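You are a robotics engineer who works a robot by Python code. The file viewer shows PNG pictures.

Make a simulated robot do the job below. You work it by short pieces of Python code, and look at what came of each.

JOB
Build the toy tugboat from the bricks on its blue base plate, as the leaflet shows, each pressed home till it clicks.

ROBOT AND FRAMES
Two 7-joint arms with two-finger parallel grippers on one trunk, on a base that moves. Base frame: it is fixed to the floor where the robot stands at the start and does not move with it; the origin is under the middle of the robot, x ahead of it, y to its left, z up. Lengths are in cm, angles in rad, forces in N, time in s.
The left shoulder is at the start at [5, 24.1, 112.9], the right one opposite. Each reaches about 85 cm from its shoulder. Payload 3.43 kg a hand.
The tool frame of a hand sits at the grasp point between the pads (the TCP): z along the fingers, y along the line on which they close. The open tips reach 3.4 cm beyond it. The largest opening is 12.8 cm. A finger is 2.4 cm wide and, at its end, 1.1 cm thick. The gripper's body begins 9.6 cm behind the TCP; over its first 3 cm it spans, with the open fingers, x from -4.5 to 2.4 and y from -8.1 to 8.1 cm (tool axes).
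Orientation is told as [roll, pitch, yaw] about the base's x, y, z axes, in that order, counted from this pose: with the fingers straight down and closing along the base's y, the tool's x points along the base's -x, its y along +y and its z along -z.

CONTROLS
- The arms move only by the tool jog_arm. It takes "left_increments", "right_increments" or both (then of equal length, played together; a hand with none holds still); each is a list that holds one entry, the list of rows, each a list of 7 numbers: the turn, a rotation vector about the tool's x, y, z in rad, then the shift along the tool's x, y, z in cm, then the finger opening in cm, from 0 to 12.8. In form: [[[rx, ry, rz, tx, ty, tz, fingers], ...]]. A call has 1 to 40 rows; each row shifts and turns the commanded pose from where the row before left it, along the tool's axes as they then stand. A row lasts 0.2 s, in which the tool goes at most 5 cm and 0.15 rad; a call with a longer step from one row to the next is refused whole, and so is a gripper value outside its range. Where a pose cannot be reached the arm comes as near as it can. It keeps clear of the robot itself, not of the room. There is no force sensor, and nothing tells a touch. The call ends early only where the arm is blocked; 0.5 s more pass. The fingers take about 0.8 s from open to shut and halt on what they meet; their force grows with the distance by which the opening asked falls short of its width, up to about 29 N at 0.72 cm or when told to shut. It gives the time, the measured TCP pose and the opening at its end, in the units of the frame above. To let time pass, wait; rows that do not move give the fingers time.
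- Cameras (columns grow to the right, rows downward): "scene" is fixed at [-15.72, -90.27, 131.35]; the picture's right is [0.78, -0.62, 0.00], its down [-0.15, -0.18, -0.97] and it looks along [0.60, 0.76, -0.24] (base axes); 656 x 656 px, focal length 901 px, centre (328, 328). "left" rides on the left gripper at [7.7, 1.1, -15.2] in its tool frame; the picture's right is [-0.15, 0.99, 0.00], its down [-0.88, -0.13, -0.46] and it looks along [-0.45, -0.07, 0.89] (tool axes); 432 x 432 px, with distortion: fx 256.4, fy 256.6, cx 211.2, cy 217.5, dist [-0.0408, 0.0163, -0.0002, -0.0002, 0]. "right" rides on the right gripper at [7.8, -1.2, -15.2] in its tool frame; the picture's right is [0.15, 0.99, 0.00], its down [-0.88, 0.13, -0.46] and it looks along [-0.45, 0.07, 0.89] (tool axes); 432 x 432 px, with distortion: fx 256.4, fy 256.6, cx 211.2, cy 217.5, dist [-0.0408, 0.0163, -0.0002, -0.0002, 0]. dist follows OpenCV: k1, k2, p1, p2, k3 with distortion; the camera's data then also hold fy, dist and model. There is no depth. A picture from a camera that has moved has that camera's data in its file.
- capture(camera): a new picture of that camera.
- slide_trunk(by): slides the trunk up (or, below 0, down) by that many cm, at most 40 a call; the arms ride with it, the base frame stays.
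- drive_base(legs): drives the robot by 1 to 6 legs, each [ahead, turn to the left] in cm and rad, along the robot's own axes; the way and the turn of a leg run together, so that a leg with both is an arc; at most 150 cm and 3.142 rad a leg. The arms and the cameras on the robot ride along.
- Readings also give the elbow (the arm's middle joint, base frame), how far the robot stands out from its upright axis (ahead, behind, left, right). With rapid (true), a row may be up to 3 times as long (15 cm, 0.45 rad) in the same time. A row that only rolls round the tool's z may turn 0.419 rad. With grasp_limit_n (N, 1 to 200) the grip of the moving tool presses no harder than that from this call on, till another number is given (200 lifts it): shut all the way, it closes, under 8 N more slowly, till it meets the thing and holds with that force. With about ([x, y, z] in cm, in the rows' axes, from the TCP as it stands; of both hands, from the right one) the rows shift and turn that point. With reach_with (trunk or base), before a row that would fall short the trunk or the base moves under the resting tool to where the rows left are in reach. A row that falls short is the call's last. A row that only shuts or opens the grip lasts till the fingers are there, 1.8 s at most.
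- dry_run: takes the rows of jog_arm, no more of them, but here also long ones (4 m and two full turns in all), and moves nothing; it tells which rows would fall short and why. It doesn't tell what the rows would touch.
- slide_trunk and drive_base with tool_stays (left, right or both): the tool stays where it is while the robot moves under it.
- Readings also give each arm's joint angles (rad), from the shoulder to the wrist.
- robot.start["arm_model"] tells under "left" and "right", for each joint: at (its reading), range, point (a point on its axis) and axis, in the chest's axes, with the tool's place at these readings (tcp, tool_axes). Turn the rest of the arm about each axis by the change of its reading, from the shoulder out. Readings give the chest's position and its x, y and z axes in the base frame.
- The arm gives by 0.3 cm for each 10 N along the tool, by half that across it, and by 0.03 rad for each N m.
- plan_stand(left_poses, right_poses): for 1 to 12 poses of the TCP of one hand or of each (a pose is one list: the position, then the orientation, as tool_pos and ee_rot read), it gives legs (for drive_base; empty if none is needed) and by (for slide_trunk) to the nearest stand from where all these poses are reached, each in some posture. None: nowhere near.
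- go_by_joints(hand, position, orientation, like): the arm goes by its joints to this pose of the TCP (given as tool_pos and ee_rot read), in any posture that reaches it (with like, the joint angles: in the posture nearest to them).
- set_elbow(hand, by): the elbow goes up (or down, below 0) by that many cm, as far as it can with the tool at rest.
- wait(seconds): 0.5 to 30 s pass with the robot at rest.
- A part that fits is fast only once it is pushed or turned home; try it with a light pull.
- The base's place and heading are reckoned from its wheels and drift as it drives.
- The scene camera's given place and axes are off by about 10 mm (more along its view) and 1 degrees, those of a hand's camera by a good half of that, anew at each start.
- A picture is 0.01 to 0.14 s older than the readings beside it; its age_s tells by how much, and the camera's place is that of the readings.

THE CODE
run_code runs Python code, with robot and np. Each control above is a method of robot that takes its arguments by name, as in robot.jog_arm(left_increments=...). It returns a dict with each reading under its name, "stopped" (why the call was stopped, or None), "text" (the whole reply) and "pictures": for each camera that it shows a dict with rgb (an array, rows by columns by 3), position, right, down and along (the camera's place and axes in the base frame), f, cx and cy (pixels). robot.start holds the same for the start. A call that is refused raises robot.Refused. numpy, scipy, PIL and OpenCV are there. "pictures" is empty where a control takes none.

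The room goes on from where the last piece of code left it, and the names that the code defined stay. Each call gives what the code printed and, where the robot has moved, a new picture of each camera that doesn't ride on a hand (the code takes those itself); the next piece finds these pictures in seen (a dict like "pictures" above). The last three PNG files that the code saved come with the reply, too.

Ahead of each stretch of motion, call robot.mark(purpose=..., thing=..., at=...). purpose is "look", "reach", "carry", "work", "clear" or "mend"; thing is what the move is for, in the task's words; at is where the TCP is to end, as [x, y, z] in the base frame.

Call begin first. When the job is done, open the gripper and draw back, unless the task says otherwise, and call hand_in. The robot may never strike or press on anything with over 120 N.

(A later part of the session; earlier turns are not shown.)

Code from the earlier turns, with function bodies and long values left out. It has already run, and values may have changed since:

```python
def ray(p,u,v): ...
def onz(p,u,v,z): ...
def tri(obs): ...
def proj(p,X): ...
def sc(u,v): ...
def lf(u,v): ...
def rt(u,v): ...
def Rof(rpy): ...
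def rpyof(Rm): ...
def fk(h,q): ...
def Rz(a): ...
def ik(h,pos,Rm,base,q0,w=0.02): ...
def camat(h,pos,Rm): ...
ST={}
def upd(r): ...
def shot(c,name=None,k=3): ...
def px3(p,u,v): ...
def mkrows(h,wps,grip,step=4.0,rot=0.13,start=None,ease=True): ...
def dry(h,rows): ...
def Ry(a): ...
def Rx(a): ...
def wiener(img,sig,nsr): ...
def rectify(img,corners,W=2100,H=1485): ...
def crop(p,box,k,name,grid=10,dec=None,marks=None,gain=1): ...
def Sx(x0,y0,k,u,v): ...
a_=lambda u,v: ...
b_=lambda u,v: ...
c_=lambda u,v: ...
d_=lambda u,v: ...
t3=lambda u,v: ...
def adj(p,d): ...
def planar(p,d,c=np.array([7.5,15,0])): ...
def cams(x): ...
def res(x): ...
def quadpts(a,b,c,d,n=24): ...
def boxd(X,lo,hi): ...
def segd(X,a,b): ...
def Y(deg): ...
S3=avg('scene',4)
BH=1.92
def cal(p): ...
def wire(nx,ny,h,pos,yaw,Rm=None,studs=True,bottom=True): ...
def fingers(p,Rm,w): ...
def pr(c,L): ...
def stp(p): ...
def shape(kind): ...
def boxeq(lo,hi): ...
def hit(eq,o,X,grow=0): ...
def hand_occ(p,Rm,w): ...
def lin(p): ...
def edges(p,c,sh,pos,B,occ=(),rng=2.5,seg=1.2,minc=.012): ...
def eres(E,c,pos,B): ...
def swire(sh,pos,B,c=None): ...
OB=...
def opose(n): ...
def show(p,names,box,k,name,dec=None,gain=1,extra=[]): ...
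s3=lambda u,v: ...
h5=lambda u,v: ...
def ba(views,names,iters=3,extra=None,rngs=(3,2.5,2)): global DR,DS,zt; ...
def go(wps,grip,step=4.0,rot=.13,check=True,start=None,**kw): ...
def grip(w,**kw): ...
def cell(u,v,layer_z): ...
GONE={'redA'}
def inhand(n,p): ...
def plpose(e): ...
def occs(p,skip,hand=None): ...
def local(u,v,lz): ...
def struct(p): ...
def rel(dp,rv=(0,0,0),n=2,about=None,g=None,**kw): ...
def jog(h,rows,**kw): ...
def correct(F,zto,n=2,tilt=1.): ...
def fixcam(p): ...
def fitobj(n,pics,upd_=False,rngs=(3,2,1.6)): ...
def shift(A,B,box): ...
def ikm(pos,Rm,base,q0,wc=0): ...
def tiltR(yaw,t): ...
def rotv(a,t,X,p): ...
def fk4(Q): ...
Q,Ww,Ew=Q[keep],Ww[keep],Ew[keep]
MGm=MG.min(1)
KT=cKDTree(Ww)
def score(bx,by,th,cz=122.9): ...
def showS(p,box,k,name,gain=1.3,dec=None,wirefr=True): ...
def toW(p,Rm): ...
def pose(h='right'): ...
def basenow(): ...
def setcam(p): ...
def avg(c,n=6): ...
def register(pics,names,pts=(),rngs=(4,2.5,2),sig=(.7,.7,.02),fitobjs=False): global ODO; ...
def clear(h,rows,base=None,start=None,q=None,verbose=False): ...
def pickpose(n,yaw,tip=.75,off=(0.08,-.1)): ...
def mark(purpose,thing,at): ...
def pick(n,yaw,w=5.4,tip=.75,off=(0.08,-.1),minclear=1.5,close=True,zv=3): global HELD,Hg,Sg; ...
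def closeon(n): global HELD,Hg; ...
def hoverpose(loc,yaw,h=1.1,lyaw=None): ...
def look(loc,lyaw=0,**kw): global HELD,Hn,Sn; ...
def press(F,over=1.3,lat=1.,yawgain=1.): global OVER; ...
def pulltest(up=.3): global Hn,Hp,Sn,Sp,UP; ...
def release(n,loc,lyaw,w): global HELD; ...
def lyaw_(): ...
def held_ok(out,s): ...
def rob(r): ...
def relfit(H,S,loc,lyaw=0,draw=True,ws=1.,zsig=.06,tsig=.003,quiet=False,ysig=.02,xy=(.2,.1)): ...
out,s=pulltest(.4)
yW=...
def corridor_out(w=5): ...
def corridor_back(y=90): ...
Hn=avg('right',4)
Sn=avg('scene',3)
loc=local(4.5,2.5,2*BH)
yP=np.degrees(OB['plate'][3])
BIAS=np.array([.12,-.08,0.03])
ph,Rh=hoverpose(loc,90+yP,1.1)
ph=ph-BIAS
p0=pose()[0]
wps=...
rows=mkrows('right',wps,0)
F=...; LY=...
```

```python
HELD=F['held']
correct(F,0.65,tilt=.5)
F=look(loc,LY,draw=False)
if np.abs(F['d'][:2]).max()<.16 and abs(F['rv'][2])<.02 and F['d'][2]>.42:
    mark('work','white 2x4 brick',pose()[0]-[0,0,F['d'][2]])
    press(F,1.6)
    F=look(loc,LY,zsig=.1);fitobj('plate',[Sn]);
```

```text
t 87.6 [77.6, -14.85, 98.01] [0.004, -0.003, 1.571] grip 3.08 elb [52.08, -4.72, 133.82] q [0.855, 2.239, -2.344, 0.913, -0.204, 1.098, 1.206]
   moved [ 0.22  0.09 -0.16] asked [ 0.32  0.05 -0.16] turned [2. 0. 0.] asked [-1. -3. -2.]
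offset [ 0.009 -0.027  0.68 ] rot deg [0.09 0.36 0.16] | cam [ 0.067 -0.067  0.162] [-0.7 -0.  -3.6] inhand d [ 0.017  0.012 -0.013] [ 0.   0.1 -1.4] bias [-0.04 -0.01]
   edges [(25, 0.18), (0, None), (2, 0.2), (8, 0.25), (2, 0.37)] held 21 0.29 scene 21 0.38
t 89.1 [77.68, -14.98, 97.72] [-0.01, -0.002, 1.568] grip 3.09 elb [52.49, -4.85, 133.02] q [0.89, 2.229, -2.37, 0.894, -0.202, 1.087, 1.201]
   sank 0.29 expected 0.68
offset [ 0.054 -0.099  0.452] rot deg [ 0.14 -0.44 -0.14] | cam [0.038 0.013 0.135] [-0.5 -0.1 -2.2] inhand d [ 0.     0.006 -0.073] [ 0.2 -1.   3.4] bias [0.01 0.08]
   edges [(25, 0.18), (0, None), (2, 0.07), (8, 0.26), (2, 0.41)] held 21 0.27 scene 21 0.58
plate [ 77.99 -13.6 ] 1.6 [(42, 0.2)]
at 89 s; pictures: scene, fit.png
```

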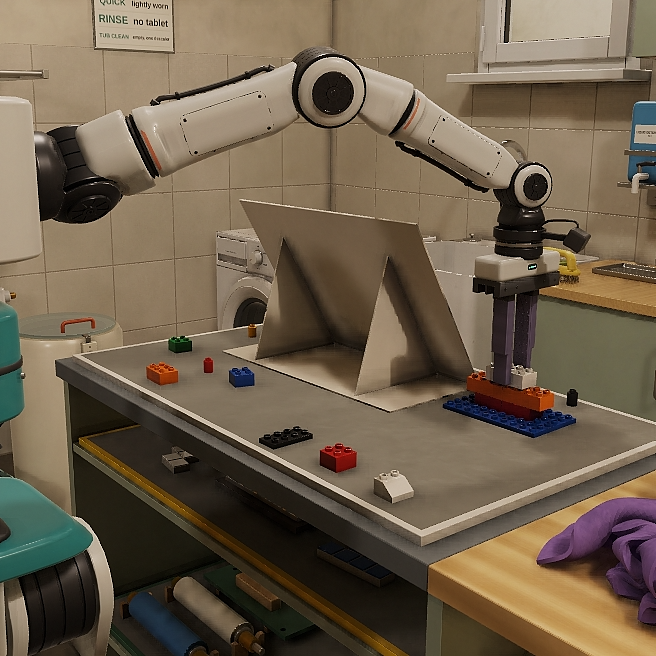

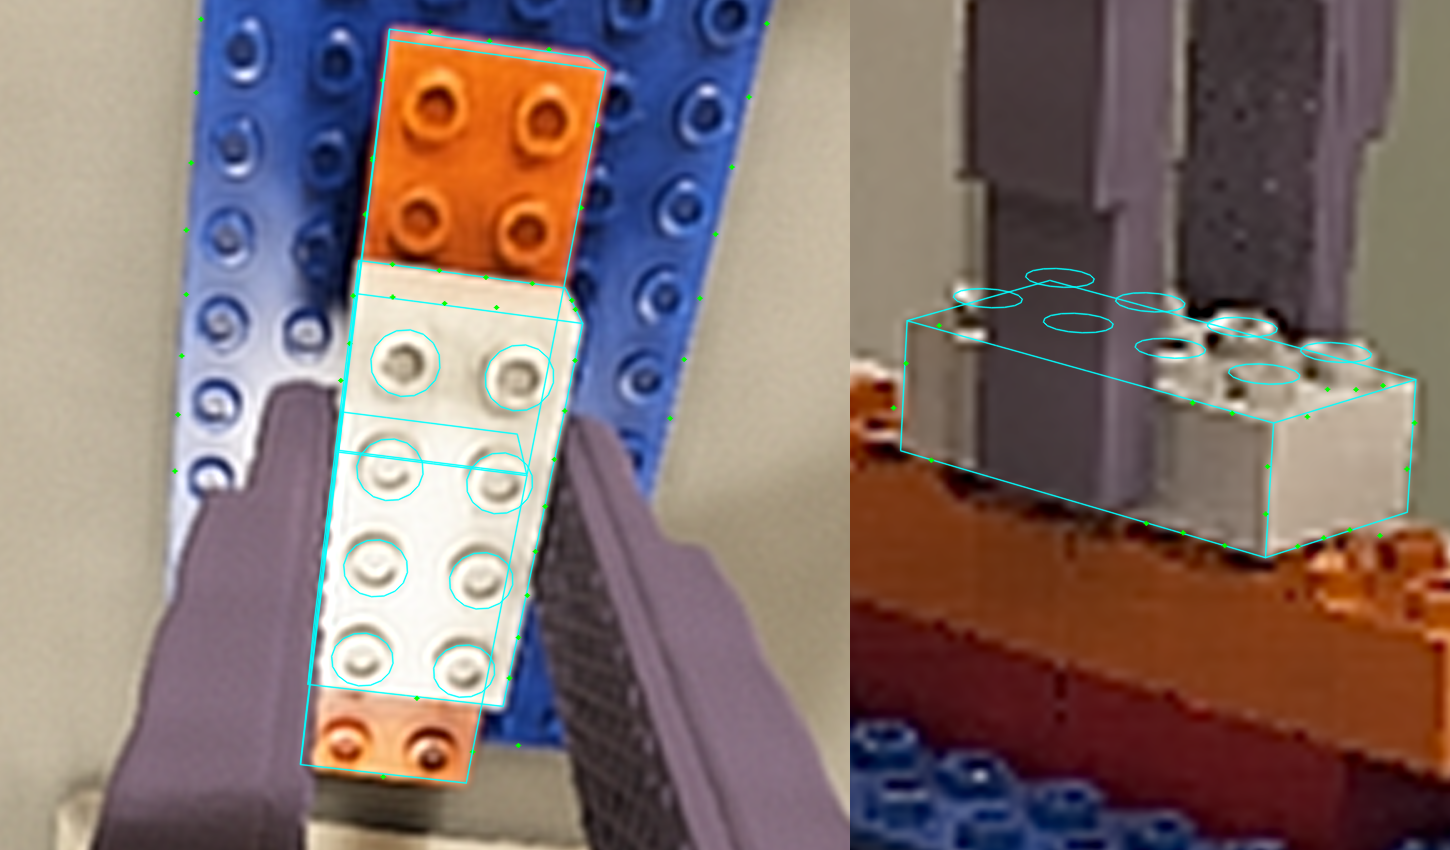

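```python
mark('mend','white 2x4 brick',pose()[0]+[-.05,.1,.1])
p,Rm=pose()
jog('right',[[0,0,0,*map(float,Rm.T@[0,0,.7]),0]]*3+[[0,0,0,*map(float,Rm.T@[0,0.07,0.02]),0]])
F=look(loc,LY);Fh=relfit(Hn,None,loc,LY,draw=False)
```

```text
t 90.4 [77.8, -14.61, 97.85] [0.004, -0.003, 1.571] grip 3.09 elb [52.18, -4.58, 133.68] q [0.859, 2.232, -2.347, 0.909, -0.201, 1.096, 1.208]
offset [0.125 0.187 0.592] rot deg [ 0.12  0.45 -0.05] | cam [ 0.059 -0.093  0.171] [-0.6  0.1 -3.3] inhand d [-0.022  0.014 -0.067] [-0.2 -0.   3.1] bias [0.08 0.06]
   edges [(25, 0.13), (0, None), (2, 0.32), (9, 0.26), (2, 0.63)] held 20 0.27 scene 21 0.38
offset [0.111 0.194 0.449] rot deg [0.18 0.45 0.05] | cam [ 0.053 -0.089  0.074] [-0.2  0.3 -3.5] inhand d [-0.025  0.022 -0.021] [-0.  -0.6  1.2] bias [-0.07  0.04]
   edges [(26, 0.17), (0, None), (2, 0.38), (9, 0.2), (2, 0.29)] held 20 0.27 scene 0 None
at 90 s; pictures: scene, fit.png
```

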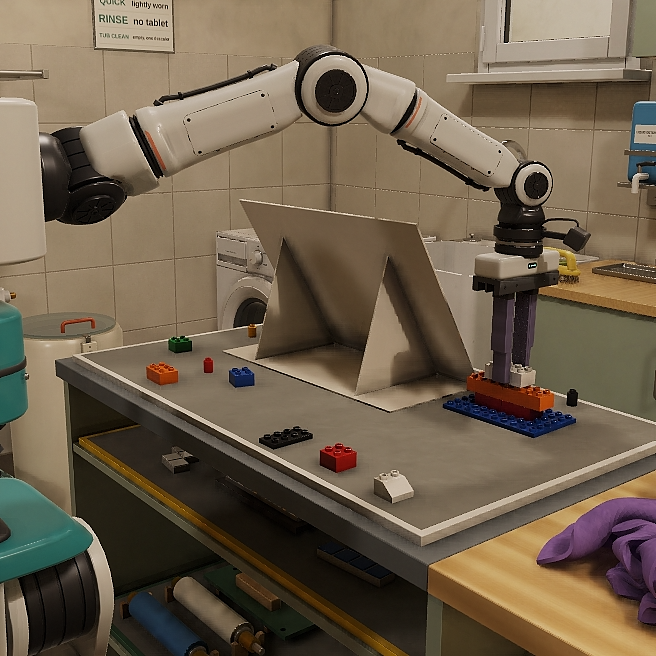

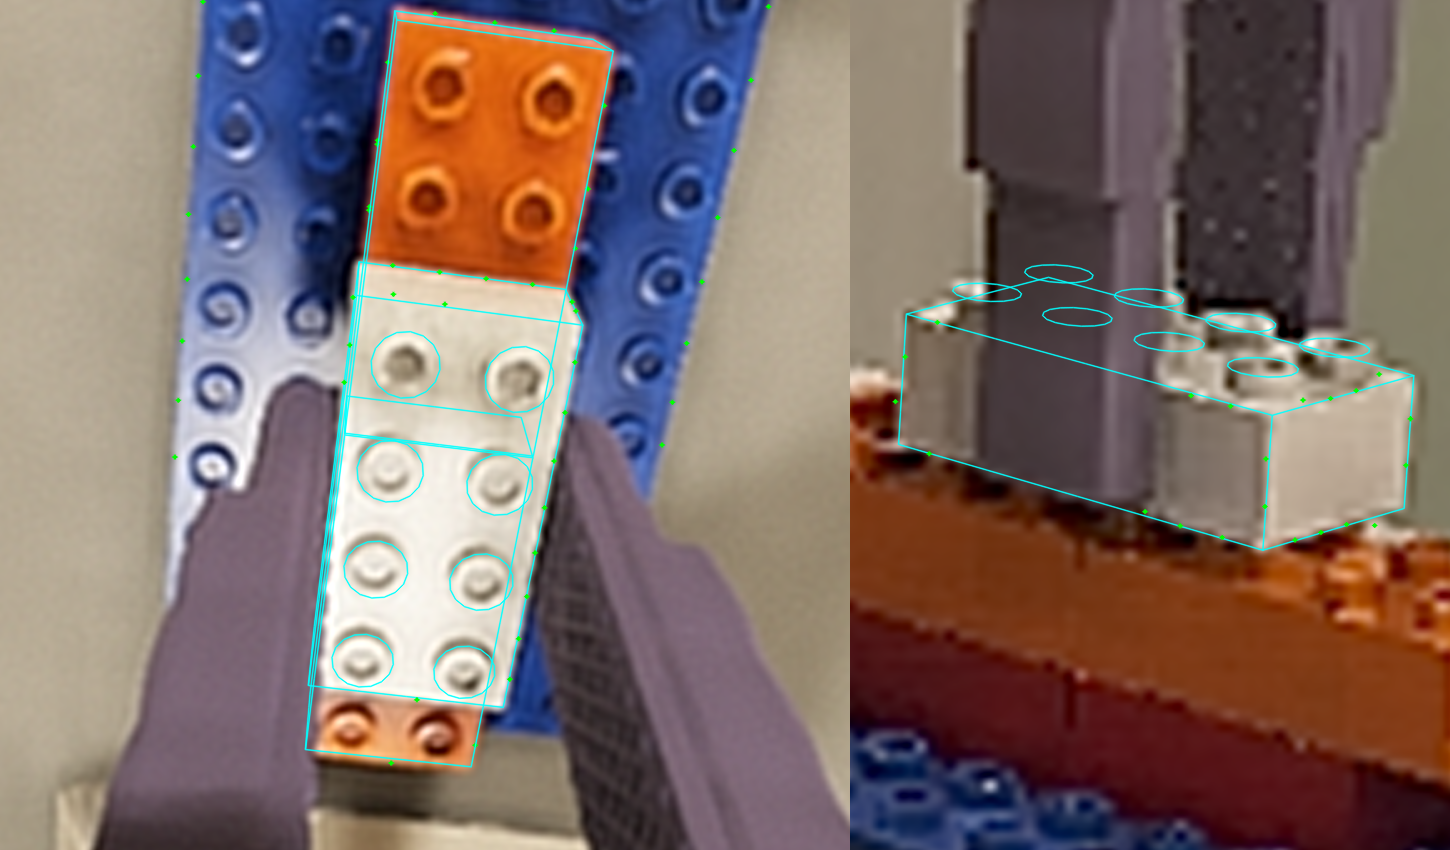

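```python
HELD=F['held'];p,Rm=pose()
jog('right',[[0,0,0,*map(float,Rm.T@[-.08,-.03,-.15]),0],[0,0,0,*map(float,Rm.T@[0,0,-.2]),0]])
F=look(loc,LY);Fh=relfit(Hn,None,loc,LY,draw=False)
```

```text
t 91.2 [77.65, -14.7, 97.81] [0.001, 0.0, 1.572] grip 3.09 elb [52.41, -4.47, 133.76] q [0.857, 2.234, -2.347, 0.918, -0.202, 1.086, 1.208]
offset [0.02  0.142 0.464] rot deg [0.   0.33 0.07] | cam [ 0.115 -0.08   0.096] [-0.5  0.  -2.7] inhand d [ 0.007  0.002 -0.019] [-0.3 -0.1 -1.2] bias [0.06 0.  ]
   edges [(26, 0.12), (0, None), (2, 0.11), (9, 0.29), (2, 0.48)] held 21 0.25 scene 20 0.45
offset [0.018 0.136 0.421] rot deg [0.05 0.35 0.07] | cam [ 0.114 -0.081  0.062] [-0.2  0.3 -2.9] inhand d [ 0.012  0.004 -0.01 ] [-0.3 -0.5 -1.3] bias [ 0.02 -0.02]
   edges [(26, 0.12), (0, None), (2, 0.13), (9, 0.27), (2, 0.34)] held 21 0.25 scene 0 None
at 91 s; pictures: scene, fit.png
```

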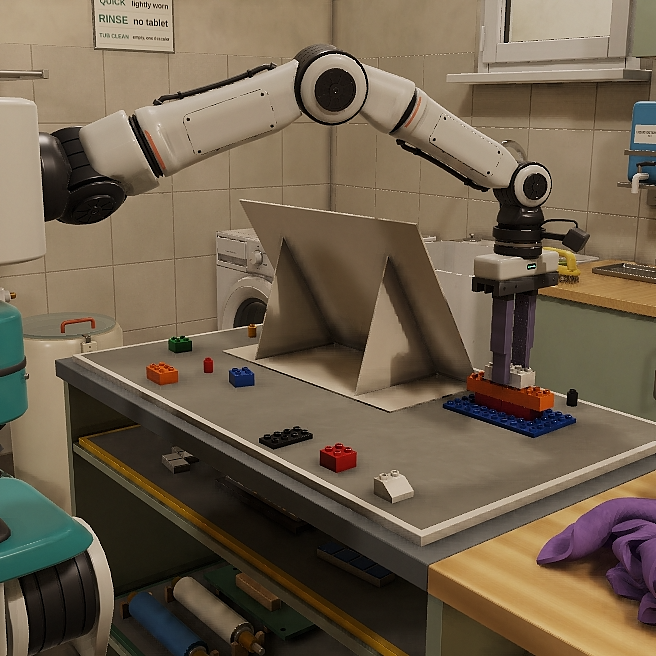

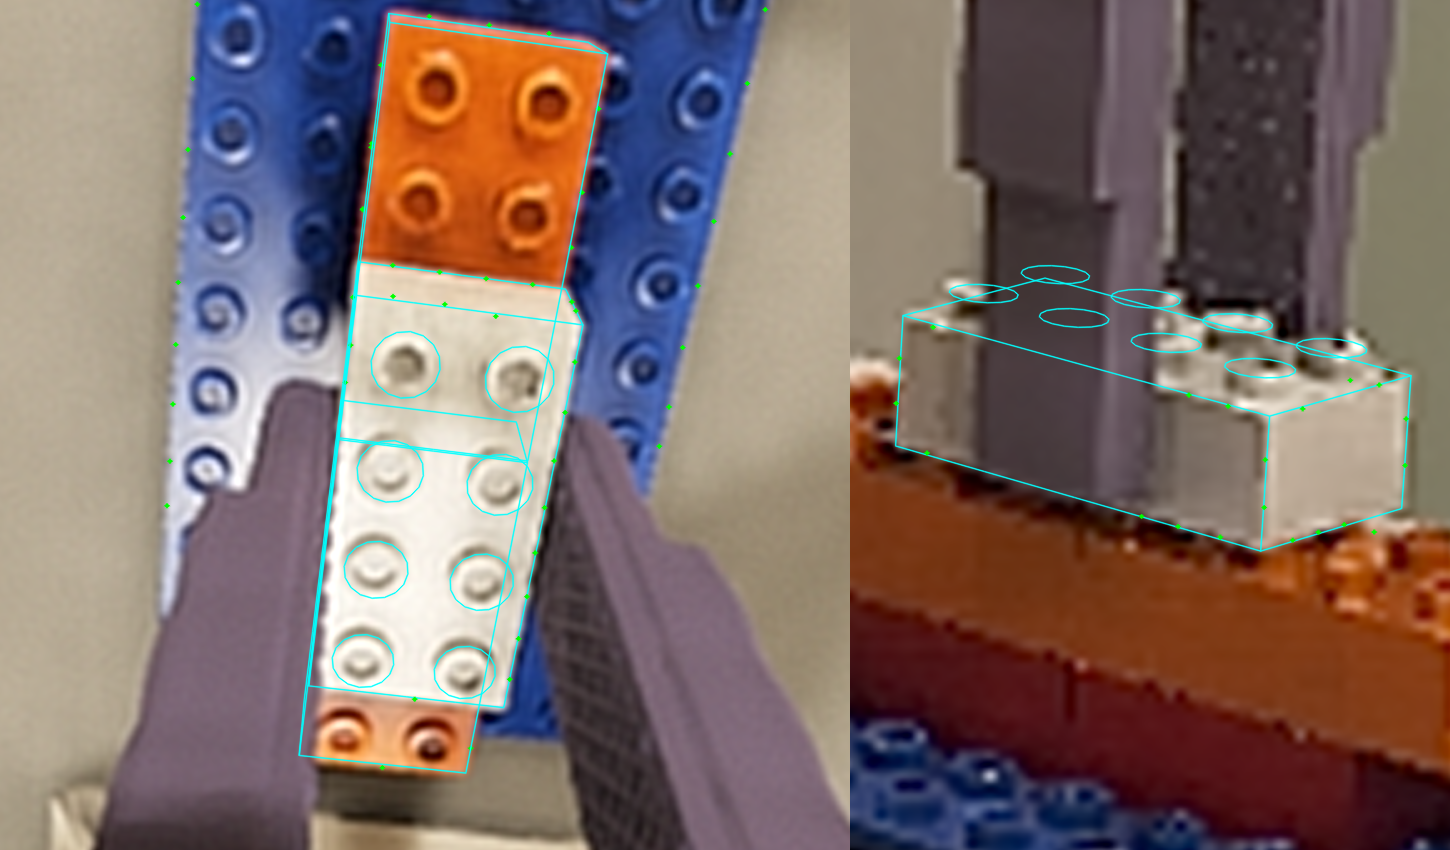

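```python
p,Rm=pose()
jog('right',[[0,0,0,*map(float,Rm.T@[-.01,-.095,0]),0]]*2)
F=look(loc,LY);fitobj('plate',[Sn]);
```

```text
t 91.8 [77.66, -14.8, 97.67] [0.003, -0.002, 1.572] grip 3.09 elb [52.03, -4.57, 133.56] q [0.867, 2.232, -2.356, 0.908, -0.202, 1.093, 1.204]
offset [0.015 0.034 0.452] rot deg [ 0.19  0.38 -0.03] | cam [ 0.039 -0.088  0.15 ] [-0.6  0.  -3.2] inhand d [ 0.014  0.001 -0.029] [-0.3 -0.  -0.7] bias [ 0.02 -0.01]
   edges [(25, 0.12), (0, None), (2, 0.1), (8, 0.26), (2, 0.4)] held 21 0.25 scene 20 0.34
plate [ 78.  -13.6] 1.64 [(42, 0.16)]
at 92 s; pictures: scene, fit.png
```

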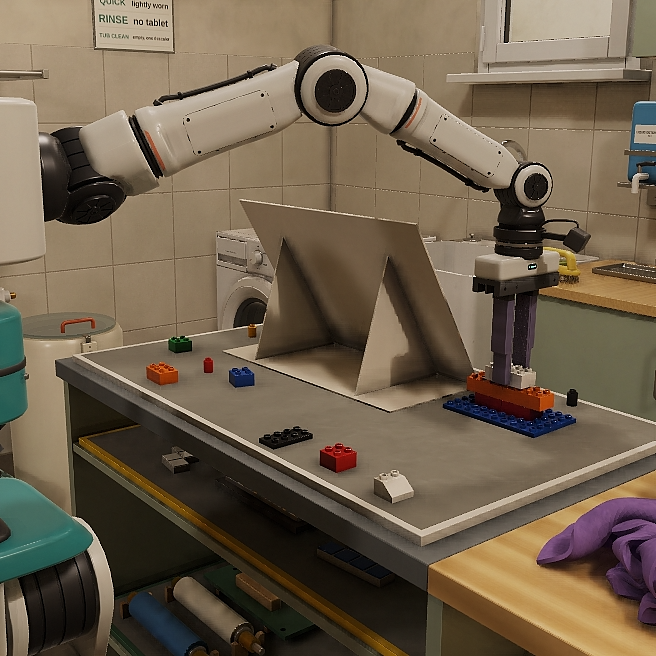

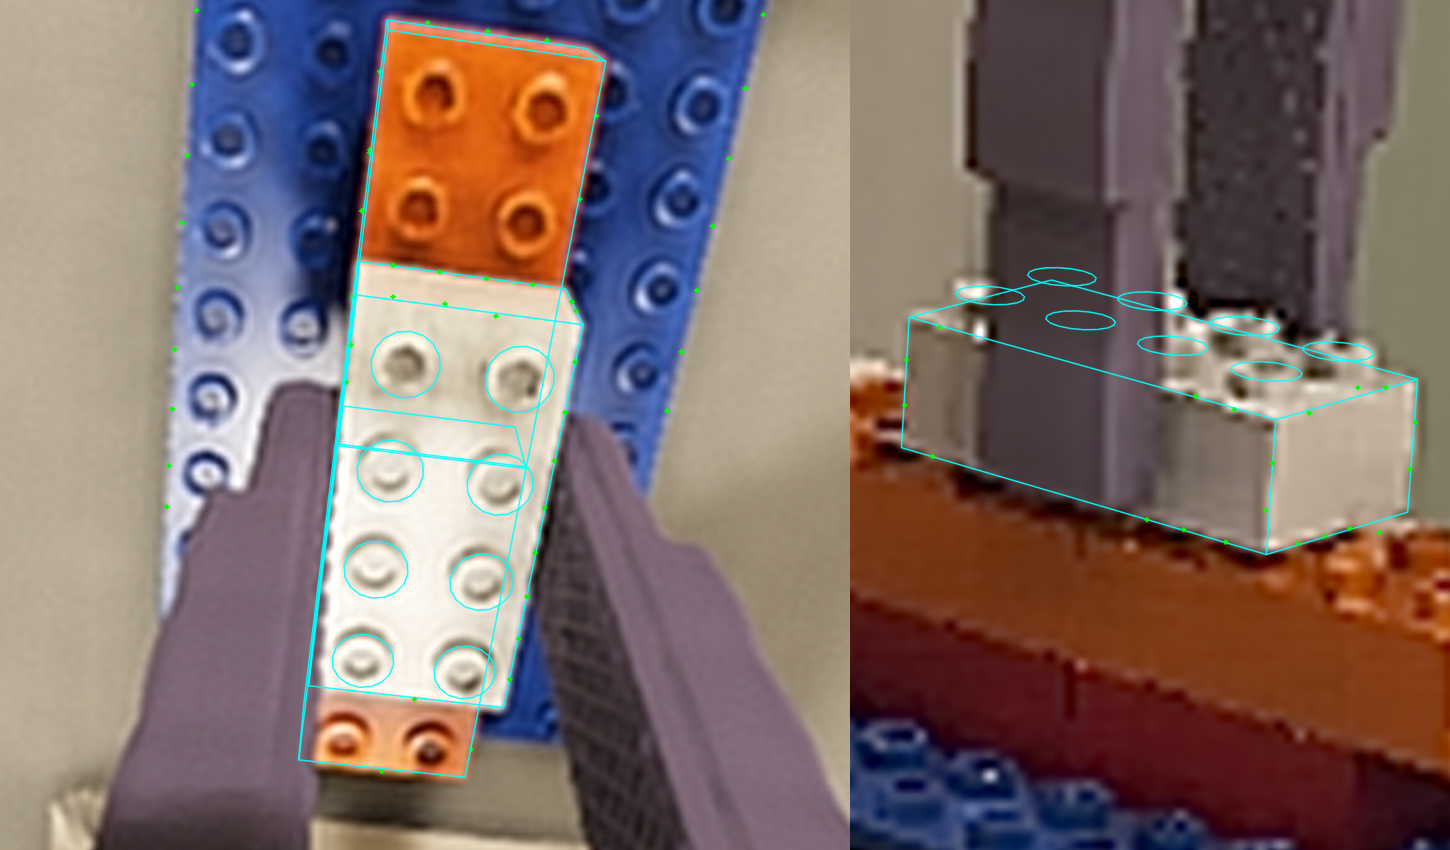

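```python
mark('work','white 2x4 brick',pose()[0]-[0,0,.4])
Sb=Sn;p,Rm=pose()
jog('right',[[0,0,0,*map(float,Rm.T@[0,0,-.4]),0]]*4)
F=look(loc,LY,zsig=.1);fitobj('plate',[Sn]);print(pose()[0]-p,shift(Sb,Sn,(512,362,537,388)))
```

```text
t 92.9 [77.7, -14.72, 97.28] [-0.006, -0.004, 1.568] grip 3.09 elb [52.5, -4.76, 132.93] q [0.892, 2.225, -2.374, 0.897, -0.201, 1.08, 1.203]
offset [-0.01  -0.027  0.047] rot deg [ 0.16 -0.16 -0.13] | cam [ 0.005 -0.192  0.159] [-0.9 -0.2 -2.1] inhand d [ 0.026  0.004 -0.059] [-0.4 -0.2  0.3] bias [ 0.03 -0.08]
   edges [(26, 0.17), (0, None), (2, 0.1), (8, 0.29), (2, 0.47)] held 22 0.32 scene 19 0.55
plate [ 78.   -13.58] 1.59 [(42, 0.18)]
[ 0.04  0.08 -0.39] (array([-0.04,  2.88], dtype=float32), 0.92)
at 93 s; pictures: scene, fit.png
```

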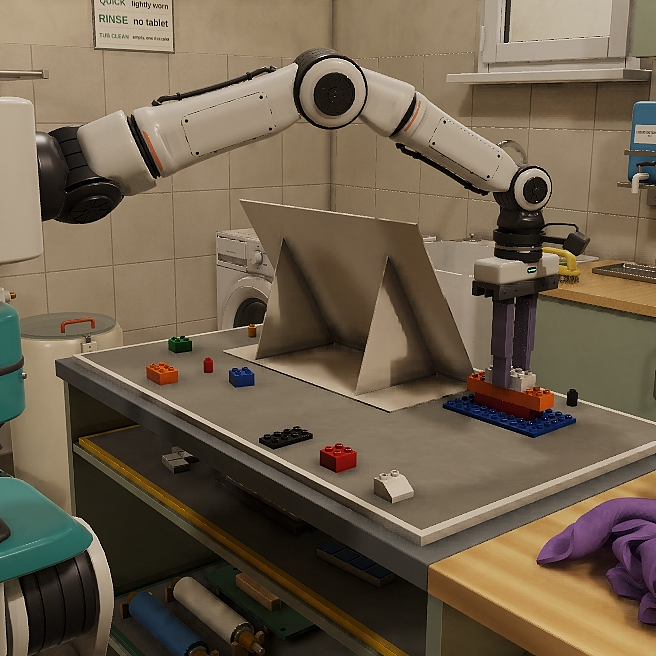

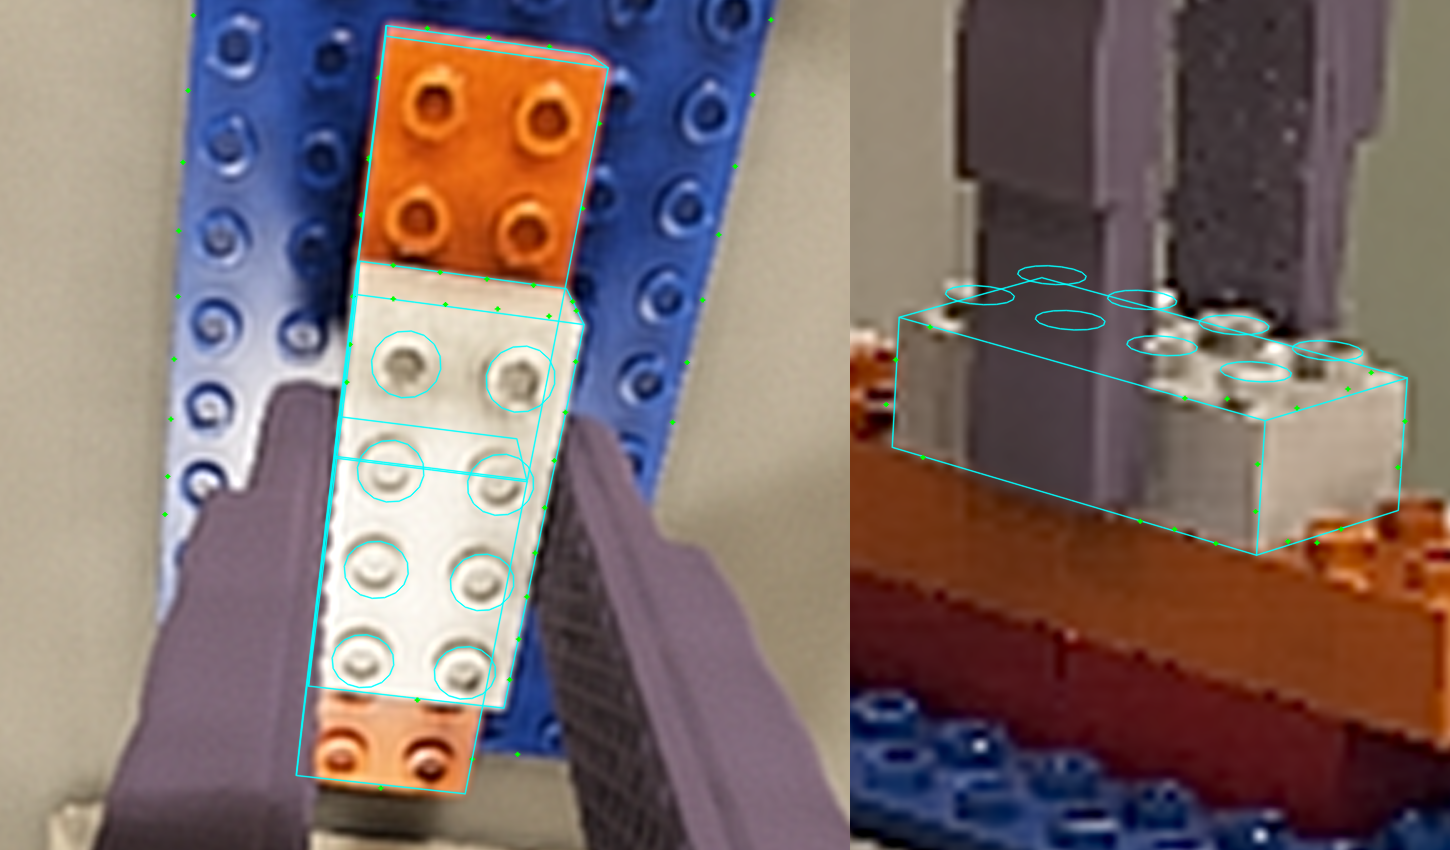

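```python
OVER=1.42
out,s=pulltest(.38)
if held_ok(out,s):
    mark('clear','white 2x4 brick',pose()[0]+[0,0,3])
    UP=.25;release('white',loc,LY,4.6)
    p0=pose()[0];yS=90+np.degrees(OB['slope'][3])
    wps=[((p0[0],p0[1],100.2),Y(91),4.6,2),((72,-15.5,100.3),Y(90.5),4.8),((60,-20,98.3),Y(90)),((47.3,-22.6,96.8),Y(yS),5.2)]
    rows=mkrows('right',wps,5.2);print(dry('right',rows));clear('right',rows)
    mark('reach','white slope brick',[46.8,-23,93])
    go(wps,5.2)
    Hn=avg('right',4);Sn=avg('scene',3)
    fitobj('plate',[Sn],True);fitobj('slope',[Hn]);fitobj('slope',[Hn,S3])
    show(Hn,['slope','red22'],(150,100,300,260),6,'a',dec=(1,.01));showS(Sn,(435,350,585,445),7,'b');show(S3,['slope'],(365,460,425,510),14,'c')
```

```text
t 93.9 [77.62, -14.88, 97.71] [0.001, -0.003, 1.571] grip 3.09 elb [52.42, -5.03, 133.79] q [0.862, 2.236, -2.353, 0.916, -0.201, 1.087, 1.203]
hand rose 0.43 plate corners in scene px [(array([ 1.38, -1.11], dtype=float32), 0.887), (array([ 0.41, -1.72], dtype=float32), 0.934), (array([ 0.81, -0.51], dtype=float32), 0.931)]
plate in hand picture (array([-0.11, -0.05], dtype=float32), 0.994)
t 94.7 [77.62, -14.77, 97.48] [0.001, -0.003, 1.571] grip 4.6 elb [52.18, -4.84, 133.87] q [0.869, 2.234, -2.358, 0.915, -0.201, 1.084, 1.203]
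right hand would fall short: row 8, 9, 10 (row 8: joint 2, 3 at its end (1 is at the shoulder); short by 3.9 cm and 0.017 rad; another posture of the arm reaches the last pose; with reach_with the robot looks for a place from which the rows are in reach)
clear fingers,body,cam,wrist,forearm,-ikerr [10.08  6.76 13.85  9.24 10.08 -7.99] at [0 0 0 1 0 9] q_end [ 0.31  2.52 -2.52  2.04  0.27  0.44  0.63] elb [ 45.97   1.42 145.66]
right hand would fall short: row 8, 9, 10 (row 8: joint 2, 3 at its end (1 is at the shoulder); short by 3.9 cm and 0.017 rad; another posture of the arm reaches the last pose; with reach_with the robot looks for a place from which the rows are in reach)
Traceback (most recent call last):
  File "code66", line 11, in <module>
    go(wps,5.2)
    ~~^^^^^^^^^
  File "code20", line 7, in go
    if 'every row' not in t: print(t);raise RuntimeError('out of reach')
                                      ^^^^^^^^^^^^^^^^^^^^^^^^^^^^^^^^^^
RuntimeError: out of reach
at 95 s; pictures: scene
```

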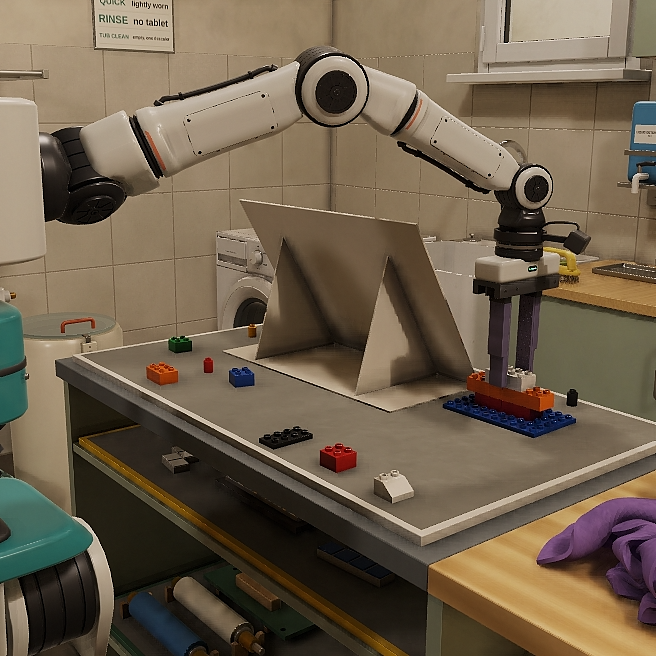

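```python
head=[((p0[0],p0[1],100.2),Y(91),4.6,2),((72,-13.5,100.2),Y(90.5),4.8)]
cands={
'a':[((62,-10.5,97.5),Y(90)),((54,-12,96.3),Y(90),5,3),((50,-17,96),Y(90),5,2),((47,-22.8,95.8),Y(yS),5.2,2)],
'b':[((62,-10.5,97.5),Y(90)),((52,-10,96.3),Y(90),5,3),((48,-15,96),Y(90),5,2),((47,-22.8,95.8),Y(yS),5.2,2)],
'c':[((62,-12,97.5),Y(90)),((54,-16,96.3),Y(90),5,2),((47,-22.8,95.8),Y(yS),5.2,1.5)],
'd':[((62,-10.5,99),Y(90)),((54,-12,99),Y(90),5,2),((49,-17,98),Y(90),5,2),((47,-22.8,96.5),Y(yS),5.2,2)],
}
for k,w in cands.items():
    rows=mkrows('right',head+w,5.2);print(k,len(rows),dry('right',rows)[:200])
b=basenow()
for t in [(77.8,-18.4,97.5),(70,-14,98),(62,-12,97.5),(54,-14,96.3),(50,-18,96),(46.8,-23,96),(46.8,-23,93)]:
    w=Rz(b[2]).T@(np.array(t)+[0,0,23.6]-[b[0],b[1],b[3]]);i=np.array(KT.query_ball_point(w,1.0));i=i[np.argsort(Q[i,0])]
    print(t,[(round(Q[j,0],1),round(Q[j,2],1),round(MGm[j],2)) for j in i[np.linspace(0,len(i)-1,9).astype(int)]])
```

```text
a 15 every row is in reach
b 17 every row is in reach
c 17 every row is in reach
d 17 every row is in reach
(77.8, -18.4, 97.5) [(np.float64(1.0), np.float64(-2.5), np.float64(0.05)), (np.float64(1.1), np.float64(-2.5), np.float64(0.12)), (np.float64(1.1), np.float64(-2.4), np.float64(0.14)), (np.float64(1.2), np.float64(2.4), np.float64(0.13)), (np.float64(1.3), np.float64(2.1), np.float64(0.18)), (np.float64(1.3), np.float64(1.9), np.float64(0.18)), (np.float64(1.4), np.float64(1.9), np.float64(0.19)), (np.float64(1.5), np.float64(1.8), np.float64(0.17)), (np.float64(1.6), np.float64(-1.7), np.float64(0.12))]
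(70, -14, 98) [(np.float64(-1.0), np.float64(-2.0), np.float64(0.13)), (np.float64(-0.8), np.float64(-2.2), np.float64(0.38)), (np.float64(-0.6), np.float64(-2.3), np.float64(0.28)), (np.float64(-0.4), np.float64(-2.4), np.float64(0.19)), (np.float64(-0.1), np.float64(-2.5), np.float64(0.06)), (np.float64(-0.0), np.float64(-2.5), np.float64(0.08)), (np.float64(0.2), np.float64(-2.5), np.float64(0.09)), (np.float64(0.5), np.float64(-2.4), np.float64(0.21)), (np.float64(0.9), np.float64(-2.2), np.float64(0.02))]
(62, -12, 97.5) [(np.float64(-1.1), np.float64(-1.8), np.float64(0.0)), (np.float64(-0.8), np.float64(-2.1), np.float64(0.37)), (np.float64(-0.6), np.float64(-2.1), np.float64(0.42)), (np.float64(-0.4), np.float64(-2.3), np.float64(0.28)), (np.float64(-0.3), np.float64(-2.3), np.float64(0.29)), (np.float64(-0.1), np.float64(-2.4), np.float64(0.2)), (np.float64(0.0), np.float64(-2.4), np.float64(0.17)), (np.float64(0.2), np.float64(-2.4), np.float64(0.19)), (np.float64(0.5), np.float64(-2.3), np.float64(0.06))]
(54, -14, 96.3) [(np.float64(-1.1), np.float64(-1.9), np.float64(0.07)), (np.float64(-1.0), np.float64(-1.9), np.float64(0.15)), (np.float64(-0.5), np.float64(-2.3), np.float64(0.27)), (np.float64(-0.2), np.float64(-2.5), np.float64(0.09)), (np.float64(-0.1), np.float64(-2.5), np.float64(0.09)), (np.float64(-0.0), np.float64(-2.5), np.float64(0.07)), (np.float64(0.1), np.float64(-2.5), np.float64(0.05)), (np.float64(0.2), np.float64(-2.5), np.float64(0.04)), (np.float64(0.3), np.float64(-2.5), np.float64(0.09))]
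(50, -18, 96) [(np.float64(-1.0), np.float64(-2.0), np.float64(0.13)), (np.float64(-0.8), np.float64(-2.2), np.float64(0.32)), (np.float64(-0.8), np.float64(-2.2), np.float64(0.32)), (np.float64(-0.7), np.float64(-2.3), np.float64(0.27)), (np.float64(-0.5), np.float64(-2.4), np.float64(0.14)), (np.float64(-0.5), np.float64(-2.4), np.float64(0.12)), (np.float64(-0.4), np.float64(-2.5), np.float64(0.05)), (np.float64(-0.4), np.float64(-2.5), np.float64(0.06)), (np.float64(-0.4), np.float64(-2.5), np.float64(0.03))]
(46.8, -23, 96) [(np.float64(1.0), np.float64(2.3), np.float64(0.25)), (np.float64(1.0), np.float64(2.3), np.float64(0.3)), (np.float64(1.1), np.float64(2.2), np.float64(0.33)), (np.float64(1.1), np.float64(2.2), np.float64(0.37)), (np.float64(1.2), np.float64(2.1), np.float64(0.43)), (np.float64(1.2), np.float64(2.1), np.float64(0.46)), (np.float64(1.4), np.float64(1.9), np.float64(0.64)), (np.float64(1.4), np.float64(1.9), np.float64(0.64)), (np.float64(1.5), np.float64(1.8), np.float64(0.62))]
(46.8, -23, 93) [(np.float64(0.9), np.float64(2.6), np.float64(0.01)), (np.float64(0.9), np.float64(2.6), np.float64(0.01)), (np.float64(0.9), np.float64(2.5), np.float64(0.1)), (np.float64(1.0), np.float64(2.4), np.float64(0.16)), (np.float64(1.0), np.float64(2.4), np.float64(0.17)), (np.float64(1.0), np.float64(2.4), np.float64(0.17)), (np.float64(1.2), np.float64(2.2), np.float64(0.39)), (np.float64(1.3), np.float64(2.1), np.float64(0.42)), (np.float64(1.4), np.float64(2.0), np.float64(0.58))]
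at 95 s; pictures: scene
```

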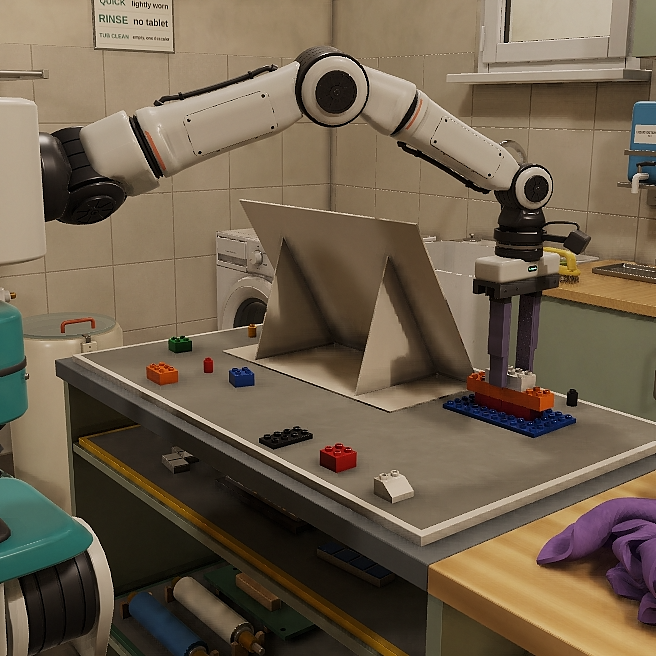

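```python
w=head+cands['a']+[((46.8,-23,93),Y(yS),5.2,1.5)]
back=[((47,-22.8,96),Y(yS),0,2),((50,-17,96.5),Y(90),0,2),((54,-12,96.5),Y(90),0,2),((62,-11,97.5),Y(90),0,3),((70,-16,99.3),Y(91),0,3),((77.9,-19,98.6),Y(91),0,2.5)]
rows=mkrows('right',w+back,5.2,step=2);print(len(rows));
clear('right',rows,verbose=True)
rows=mkrows('right',w+back,5.2);print(len(rows),dry('right',rows))
```

```text
39
[ 77.8 -13.5  99.9] [10.1  6.8 13.9  9.3 10.1 -0. ] [ 0.81  2.26 -2.31  0.92 -0.2   1.12  1.21] lim 3 0.26 elb [ 52.  -4. 135.]
[ 77.4 -13.5 100.2] [10.1  6.7 13.8  9.2 10.4 -0. ] [ 0.78  2.28 -2.29  0.96 -0.2   1.11  1.21] lim 3 0.27 elb [ 51.  -4. 135.]
[ 75.4 -13.5 100.2] [10.   6.7 13.3  8.4 10.4 -0. ] [ 0.73  2.34 -2.26  1.1  -0.2   1.04  1.21] lim 2 0.22 elb [ 50.  -4. 137.]
[ 72.8 -13.5 100.2] [10.   6.6 13.1  7.6 10.3 -0. ] [ 0.68  2.41 -2.24  1.25 -0.21  0.96  1.21] lim 2 0.15 elb [ 49.  -4. 139.]
[ 70.9 -13.4 100.1] [ 9.8  6.5 12.9  7.2  9.9 -0. ] [ 0.64  2.46 -2.23  1.35 -0.21  0.91  1.21] lim 2 0.11 elb [ 48.  -4. 141.]
[ 69.2 -12.9  99.8] [ 9.3  5.9 12.4  6.6  9.2 -0. ] [ 0.62  2.49 -2.22  1.45 -0.21  0.85  1.21] lim 2 0.07 elb [ 47.  -4. 142.]
[ 67.5 -12.1  99.3] [ 8.7  5.2 11.6  6.   8.5 -0. ] [ 0.58  2.52 -2.22  1.54 -0.19  0.79  1.2 ] lim 2 0.05 elb [ 46.  -4. 143.]
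[ 65.8 -11.3  98.6] [ 8.4  4.4 10.9  5.8  7.9 -0. ] [ 0.52  2.52 -2.23  1.64 -0.12  0.72  1.15] lim 2 0.05 elb [ 46.  -2. 143.]
[ 63.9 -10.7  98. ] [ 8.8  3.8 10.4  6.1  7.8 -0. ] [ 0.46  2.52 -2.24  1.72 -0.03  0.66  1.08] lim 2 0.05 elb [ 46.  -1. 144.]
[ 61.8 -10.5  97.5] [10.   4.3 10.7  7.3  8.6 -0. ] [ 0.41  2.52 -2.27  1.81  0.08  0.6   0.98] lim 2 0.05 elb [ 46.  -0. 145.]
[ 58.9 -10.8  97. ] [12.3  6.4 12.3  9.7 10.6 -0. ] [ 0.35  2.52 -2.32  1.91  0.23  0.54  0.8 ] lim 2 0.05 elb [ 46.   1. 145.]
[ 55.7 -11.4  96.5] [15.2  9.2 14.7 12.6 13.2 -0. ] [ 0.32  2.52 -2.39  2.    0.4   0.5   0.59] lim 2 0.05 elb [ 46.   1. 146.]
[ 53.5 -12.2  96.3] [17.3 11.4 16.8 14.9 15.4 -0. ] [ 0.32  2.52 -2.45  2.05  0.51  0.49  0.44] lim 2 0.05 elb [ 46.   1. 146.]
[ 52.2 -13.6  96.1] [19.1 13.2 18.7 16.7 17.2 -0. ] [ 0.34  2.52 -2.51  2.06  0.56  0.49  0.34] lim 2 0.05 elb [ 46.   1. 145.]
[ 51.  -15.3  96.1] [20.8 15.  20.7 18.6 17.3 -1.6] [ 0.34  2.52 -2.52  2.06  0.51  0.47  0.38] lim 3 0.05 elb [ 46.   1. 145.]
[ 50. -17.  96.] [22.5 16.8 22.6 20.5 17.3 -3.1] [ 0.34  2.52 -2.52  2.06  0.46  0.45  0.43] lim 2 0.05 elb [ 46.   1. 145.]
[ 48.9 -19.   95.9] [24.5 18.8 24.9 22.6 17.3 -4.9] [ 0.34  2.52 -2.52  2.06  0.38  0.44  0.5 ] lim 3 0.05 elb [ 46.   1. 145.]
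[ 47.8 -21.2  95.9] [26.7 21.1 27.3 24.8 17.2 -6.9] [ 0.34  2.52 -2.52  2.05  0.29  0.42  0.6 ] lim 3 0.05 elb [ 46.   1. 145.]
[ 47.1 -22.6  95.8] [28.1 22.6 28.9 26.3 17.1 -8.2] [ 0.34  2.52 -2.52  2.04  0.23  0.41  0.67] lim 2 0.05 elb [ 46.   1. 145.]
[ 46.9 -22.9  95. ] [28.8 23.1 29.3 26.6 16.9 -8.5] [ 0.37  2.52 -2.52  2.04  0.17  0.39  0.73] lim 2 0.05 elb [ 46.   0. 145.]
[ 46.8 -23.   93.2] [29.6 23.8 29.6 26.8 16.5 -8.8] [ 0.44  2.52 -2.52  2.04  0.03  0.35  0.86] lim 3 0.05 elb [ 46.  -1. 144.]
[ 46.9 -22.9  94.3] [29.7 23.4 29.4 26.7 16.8 -8.6] [ 0.4   2.52 -2.52  2.04  0.12  0.37  0.78] lim 3 0.05 elb [ 46.  -0. 145.]
[ 47.  -22.7  96.1] [28.8 22.7 29.  26.4 17.2 -8.2] [ 0.34  2.52 -2.52  2.04  0.23  0.42  0.66] lim 2 0.05 elb [ 46.   1. 145.]
[ 47.7 -21.5  96.3] [27.5 21.3 27.6 25.1 17.3 -7.1] [ 0.33  2.52 -2.52  2.05  0.3   0.43  0.59] lim 3 0.05 elb [ 46.   1. 146.]
[ 48.7 -19.4  96.4] [25.4 19.2 25.3 23.  17.4 -5.3] [ 0.32  2.52 -2.52  2.06  0.39  0.45  0.5 ] lim 3 0.05 elb [ 46.   1. 146.]
[ 49.8 -17.3  96.5] [23.3 17.  23.  20.8 17.4 -3.4] [ 0.32  2.52 -2.52  2.06  0.47  0.47  0.42] lim 3 0.05 elb [ 46.   1. 146.]
[ 50.8 -15.6  96.5] [21.6 15.2 21.  19.  17.4 -1.8] [ 0.32  2.52 -2.52  2.06  0.52  0.48  0.37] lim 2 0.05 elb [ 46.   1. 146.]
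[ 51.9 -13.8  96.5] [19.8 13.3 19.  17.1 17.4 -0.2] [ 0.32  2.52 -2.52  2.06  0.57  0.5   0.32] lim 2 0.05 elb [ 46.   1. 146.]
[ 53.2 -12.4  96.5] [18.2 11.6 17.1 15.2 15.7 -0. ] [ 0.29  2.5  -2.46  2.06  0.59  0.51  0.36] lim 2 0.07 elb [ 47.   2. 145.]
[ 55.2 -11.7  96.6] [16.4  9.7 15.2 13.2 13.8 -0. ] [ 0.25  2.46 -2.41  2.01  0.59  0.54  0.41] lim 2 0.1 elb [ 47.   3. 145.]
[ 58.2 -11.2  96.9] [13.8  7.2 13.  10.5 11.3 -0. ] [ 0.21  2.41 -2.37  1.93  0.59  0.6   0.49] lim 2 0.16 elb [ 49.   5. 144.]
[ 61.3 -11.   97.4] [11.3  4.9 11.3  8.   9.2 -0. ] [ 0.18  2.36 -2.33  1.82  0.59  0.68  0.56] lim 2 0.21 elb [ 50.   5. 143.]
[ 64.  -11.5  97.9] [ 9.9  4.6 11.2  6.8  8.4 -0. ] [ 0.18  2.31 -2.34  1.71  0.58  0.75  0.61] lim 3 0.23 elb [ 51.   6. 142.]
[ 66.4 -13.3  98.7] [10.3  6.3 12.8  7.5  9.3 -0. ] [ 0.23  2.27 -2.4   1.56  0.57  0.84  0.63] lim 3 0.16 elb [ 51.   5. 141.]
[ 68.8 -15.3  99.2] [11.7  8.3 14.8  9.  10.4 -0. ] [ 0.31  2.22 -2.5   1.4   0.56  0.93  0.66] lim 3 0.07 elb [ 52.   4. 139.]
[ 71.1 -16.5  99.3] [12.9  9.6 16.1 10.3 11.3 -0. ] [ 0.5   2.25 -2.52  1.25  0.34  0.96  0.81] lim 3 0.05 elb [ 52.   0. 138.]
[ 73.4 -17.5  99.2] [14.  10.6 17.2 11.6 11.9 -0. ] [ 0.67  2.27 -2.52  1.08  0.14  1.02  0.94] lim 3 0.05 elb [ 51.  -2. 137.]
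[ 75.7 -18.4  99. ] [14.9 11.5 18.1 12.8 12.  -0. ] [ 0.85  2.26 -2.52  0.9  -0.03  1.11  1.04] lim 3 0.05 elb [ 52.  -5. 134.]
[ 77.9 -19.   98.6] [15.5 12.2 19.  14.  11.4 -0. ] [ 1.06  2.24 -2.52  0.67 -0.21  1.23  1.1 ] lim 3 0.05 elb [ 52.  -6. 131.]
clear fingers,body,cam,wrist,forearm,-ikerr [ 8.39  3.8  10.37  5.79  7.81 -8.84] at [ 7  8  8  7  8 20] q_end [ 1.06  2.24 -2.52  0.67 -0.21  1.23  1.1 ] elb [ 52.04  -6.09 130.51]
34 every row is in reach
at 95 s; pictures: scene
```

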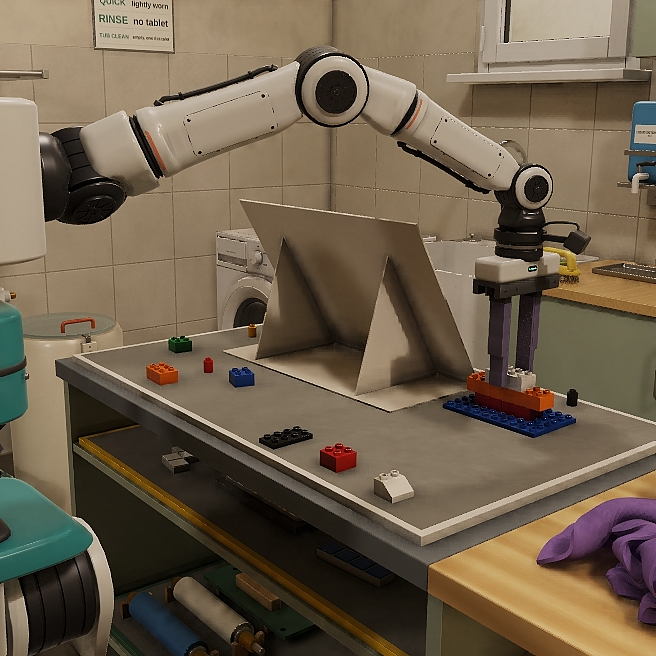

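```python
w1=[((p0[0],p0[1],100.2),Y(91),4.6,2),((73,-14.5,100.2),Y(90.5),4.8),((64,-17,98.5),Y(90),5)]
rows=mkrows('right',w1,5.2);print(dry('right',rows));q=clear('right',rows)
b=basenow();st=(np.array([64,-17,98.5]),Y(90))
for dth in np.linspace(0,-.39,8): q,e,pts=ik('right',*st,(b[0],b[1],b[2]+dth,b[3]),q,w=.1)
b2=(b[0],b[1],b[2]-.39,b[3]);print(q,e)
w2=[((54,-21,96.5),Y(89)),((47.2,-22.8,95.8),Y(yS),5.2,3),((46.8,-23,93),Y(yS),5.2,1.5),((47.5,-23,95.3),Y(yS),0,2),((58,-22,97.5),Y(90)),((72,-19.5,99.3),Y(91)),((77.9,-19,98.6),Y(91),0,2.5)]
clear('right',mkrows('right',w2,5.2,start=st),base=b2,start=st,q=q,verbose=True);
```

```text
every row is in reach
clear fingers,body,cam,wrist,forearm,-ikerr [10.08  6.76 13.8   8.72 10.15 -0.  ] at [0 0 1 2 0 4] q_end [ 0.58  2.52 -2.41  1.56  0.    0.76  0.94] elb [ 46.2   -3.97 142.53]
[ 0.09  2.44 -1.67  1.8  -0.05  0.63  1.16] 9.792330788973673e-05
[ 60.1 -18.7  97.6] [17.5 12.4 19.  14.9 15.8 -0. ] [ 0.16  2.48 -1.77  1.91 -0.06  0.55  1.1 ] lim 2 0.09 elb [ 45. -11. 146.]
[ 56.5 -20.1  96.9] [20.5 15.  21.7 18.1 18.7 -0. ] [ 0.22  2.51 -1.87  2.   -0.08  0.48  1.04] lim 2 0.05 elb [ 43. -12. 146.]
[ 53.2 -21.2  96.4] [23.3 17.7 24.2 21.  21.4 -0. ] [ 0.16  2.52 -1.96  2.08  0.17  0.43  0.74] lim 2 0.05 elb [ 44. -11. 147.]
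[ 49.6 -22.2  96.2] [26.2 20.6 27.  24.2 24.5 -0. ] [ 0.13  2.52 -2.07  2.16  0.44  0.4   0.41] lim 2 0.05 elb [ 44. -10. 147.]
[ 47.3 -22.8  95.9] [28.1 22.6 28.9 26.3 26.5 -0. ] [ 0.14  2.52 -2.14  2.2   0.55  0.38  0.25] lim 2 0.05 elb [ 44. -11. 147.]
[ 46.9 -22.9  94.5] [29.  23.3 29.3 26.6 26.6 -0. ] [ 0.19  2.49 -2.16  2.2   0.56  0.33  0.23] lim 2 0.08 elb [ 44. -12. 146.]
[ 46.8 -23.   93. ] [29.7 23.8 29.6 26.8 26.6 -0. ] [ 0.25  2.46 -2.19  2.19  0.57  0.29  0.21] lim 2 0.11 elb [ 44. -13. 145.]
[ 47.3 -23.   94.8] [29.3 23.  29.1 26.4 26.5 -0. ] [ 0.18  2.49 -2.15  2.19  0.56  0.35  0.24] lim 2 0.08 elb [ 44. -12. 146.]
[ 49.2 -22.9  96.1] [27.5 21.4 27.8 25.  25.2 -0. ] [ 0.1   2.49 -2.09  2.15  0.55  0.42  0.29] lim 2 0.07 elb [ 45. -10. 146.]
[ 53.6 -22.5  96.9] [24.4 18.4 25.1 21.8 22.2 -0. ] [-0.    2.45 -1.98  2.04  0.55  0.52  0.4 ] lim 2 0.11 elb [ 46.  -8. 146.]
[ 58.1 -22.   97.5] [21.1 16.  22.8 18.8 19.4 -0. ] [-0.09  2.41 -1.88  1.91  0.53  0.61  0.51] lim 2 0.16 elb [ 48.  -6. 145.]
[ 62.1 -21.3  98.2] [18.9 14.5 21.1 16.4 17.2 -0. ] [-0.17  2.37 -1.8   1.78  0.52  0.7   0.6 ] lim 2 0.2 elb [ 49.  -5. 144.]
[ 66.3 -20.5  98.8] [17.1 13.5 20.  14.5 15.4 -0. ] [-0.24  2.33 -1.73  1.63  0.5   0.79  0.7 ] lim 2 0.24 elb [ 51.  -4. 142.]
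[ 70.1 -19.8  99.2] [16.2 12.8 19.3 13.5 14.2 -0. ] [-0.29  2.27 -1.67  1.48  0.49  0.87  0.79] lim 2 0.29 elb [ 52.  -4. 141.]
[ 73.2 -19.4  99.3] [15.8 12.5 19.  13.4 13.5 -0. ] [-0.33  2.21 -1.63  1.34  0.47  0.94  0.85] lim 2 0.35 elb [ 53.  -4. 139.]
[ 75.8 -19.1  99.1] [15.6 12.3 18.9 13.6 12.9 -0. ] [-0.37  2.15 -1.59  1.2   0.46  1.01  0.91] lim 2 0.42 elb [ 54.  -4. 137.]
[ 77.9 -19.   98.6] [15.5 12.2 19.  14.  12.3 -0. ] [-0.4   2.08 -1.55  1.06  0.44  1.06  0.96] lim 2 0.48 elb [ 55.  -5. 135.]
clear fingers,body,cam,wrist,forearm,-ikerr [15.55 12.21 18.88 13.36 12.27 -0.  ] at [16 16 15 14 16  2] q_end [-0.4   2.08 -1.55  1.06  0.44  1.06  0.96] elb [ 54.95  -4.66 135.31]
at 95 s; pictures: scene
```

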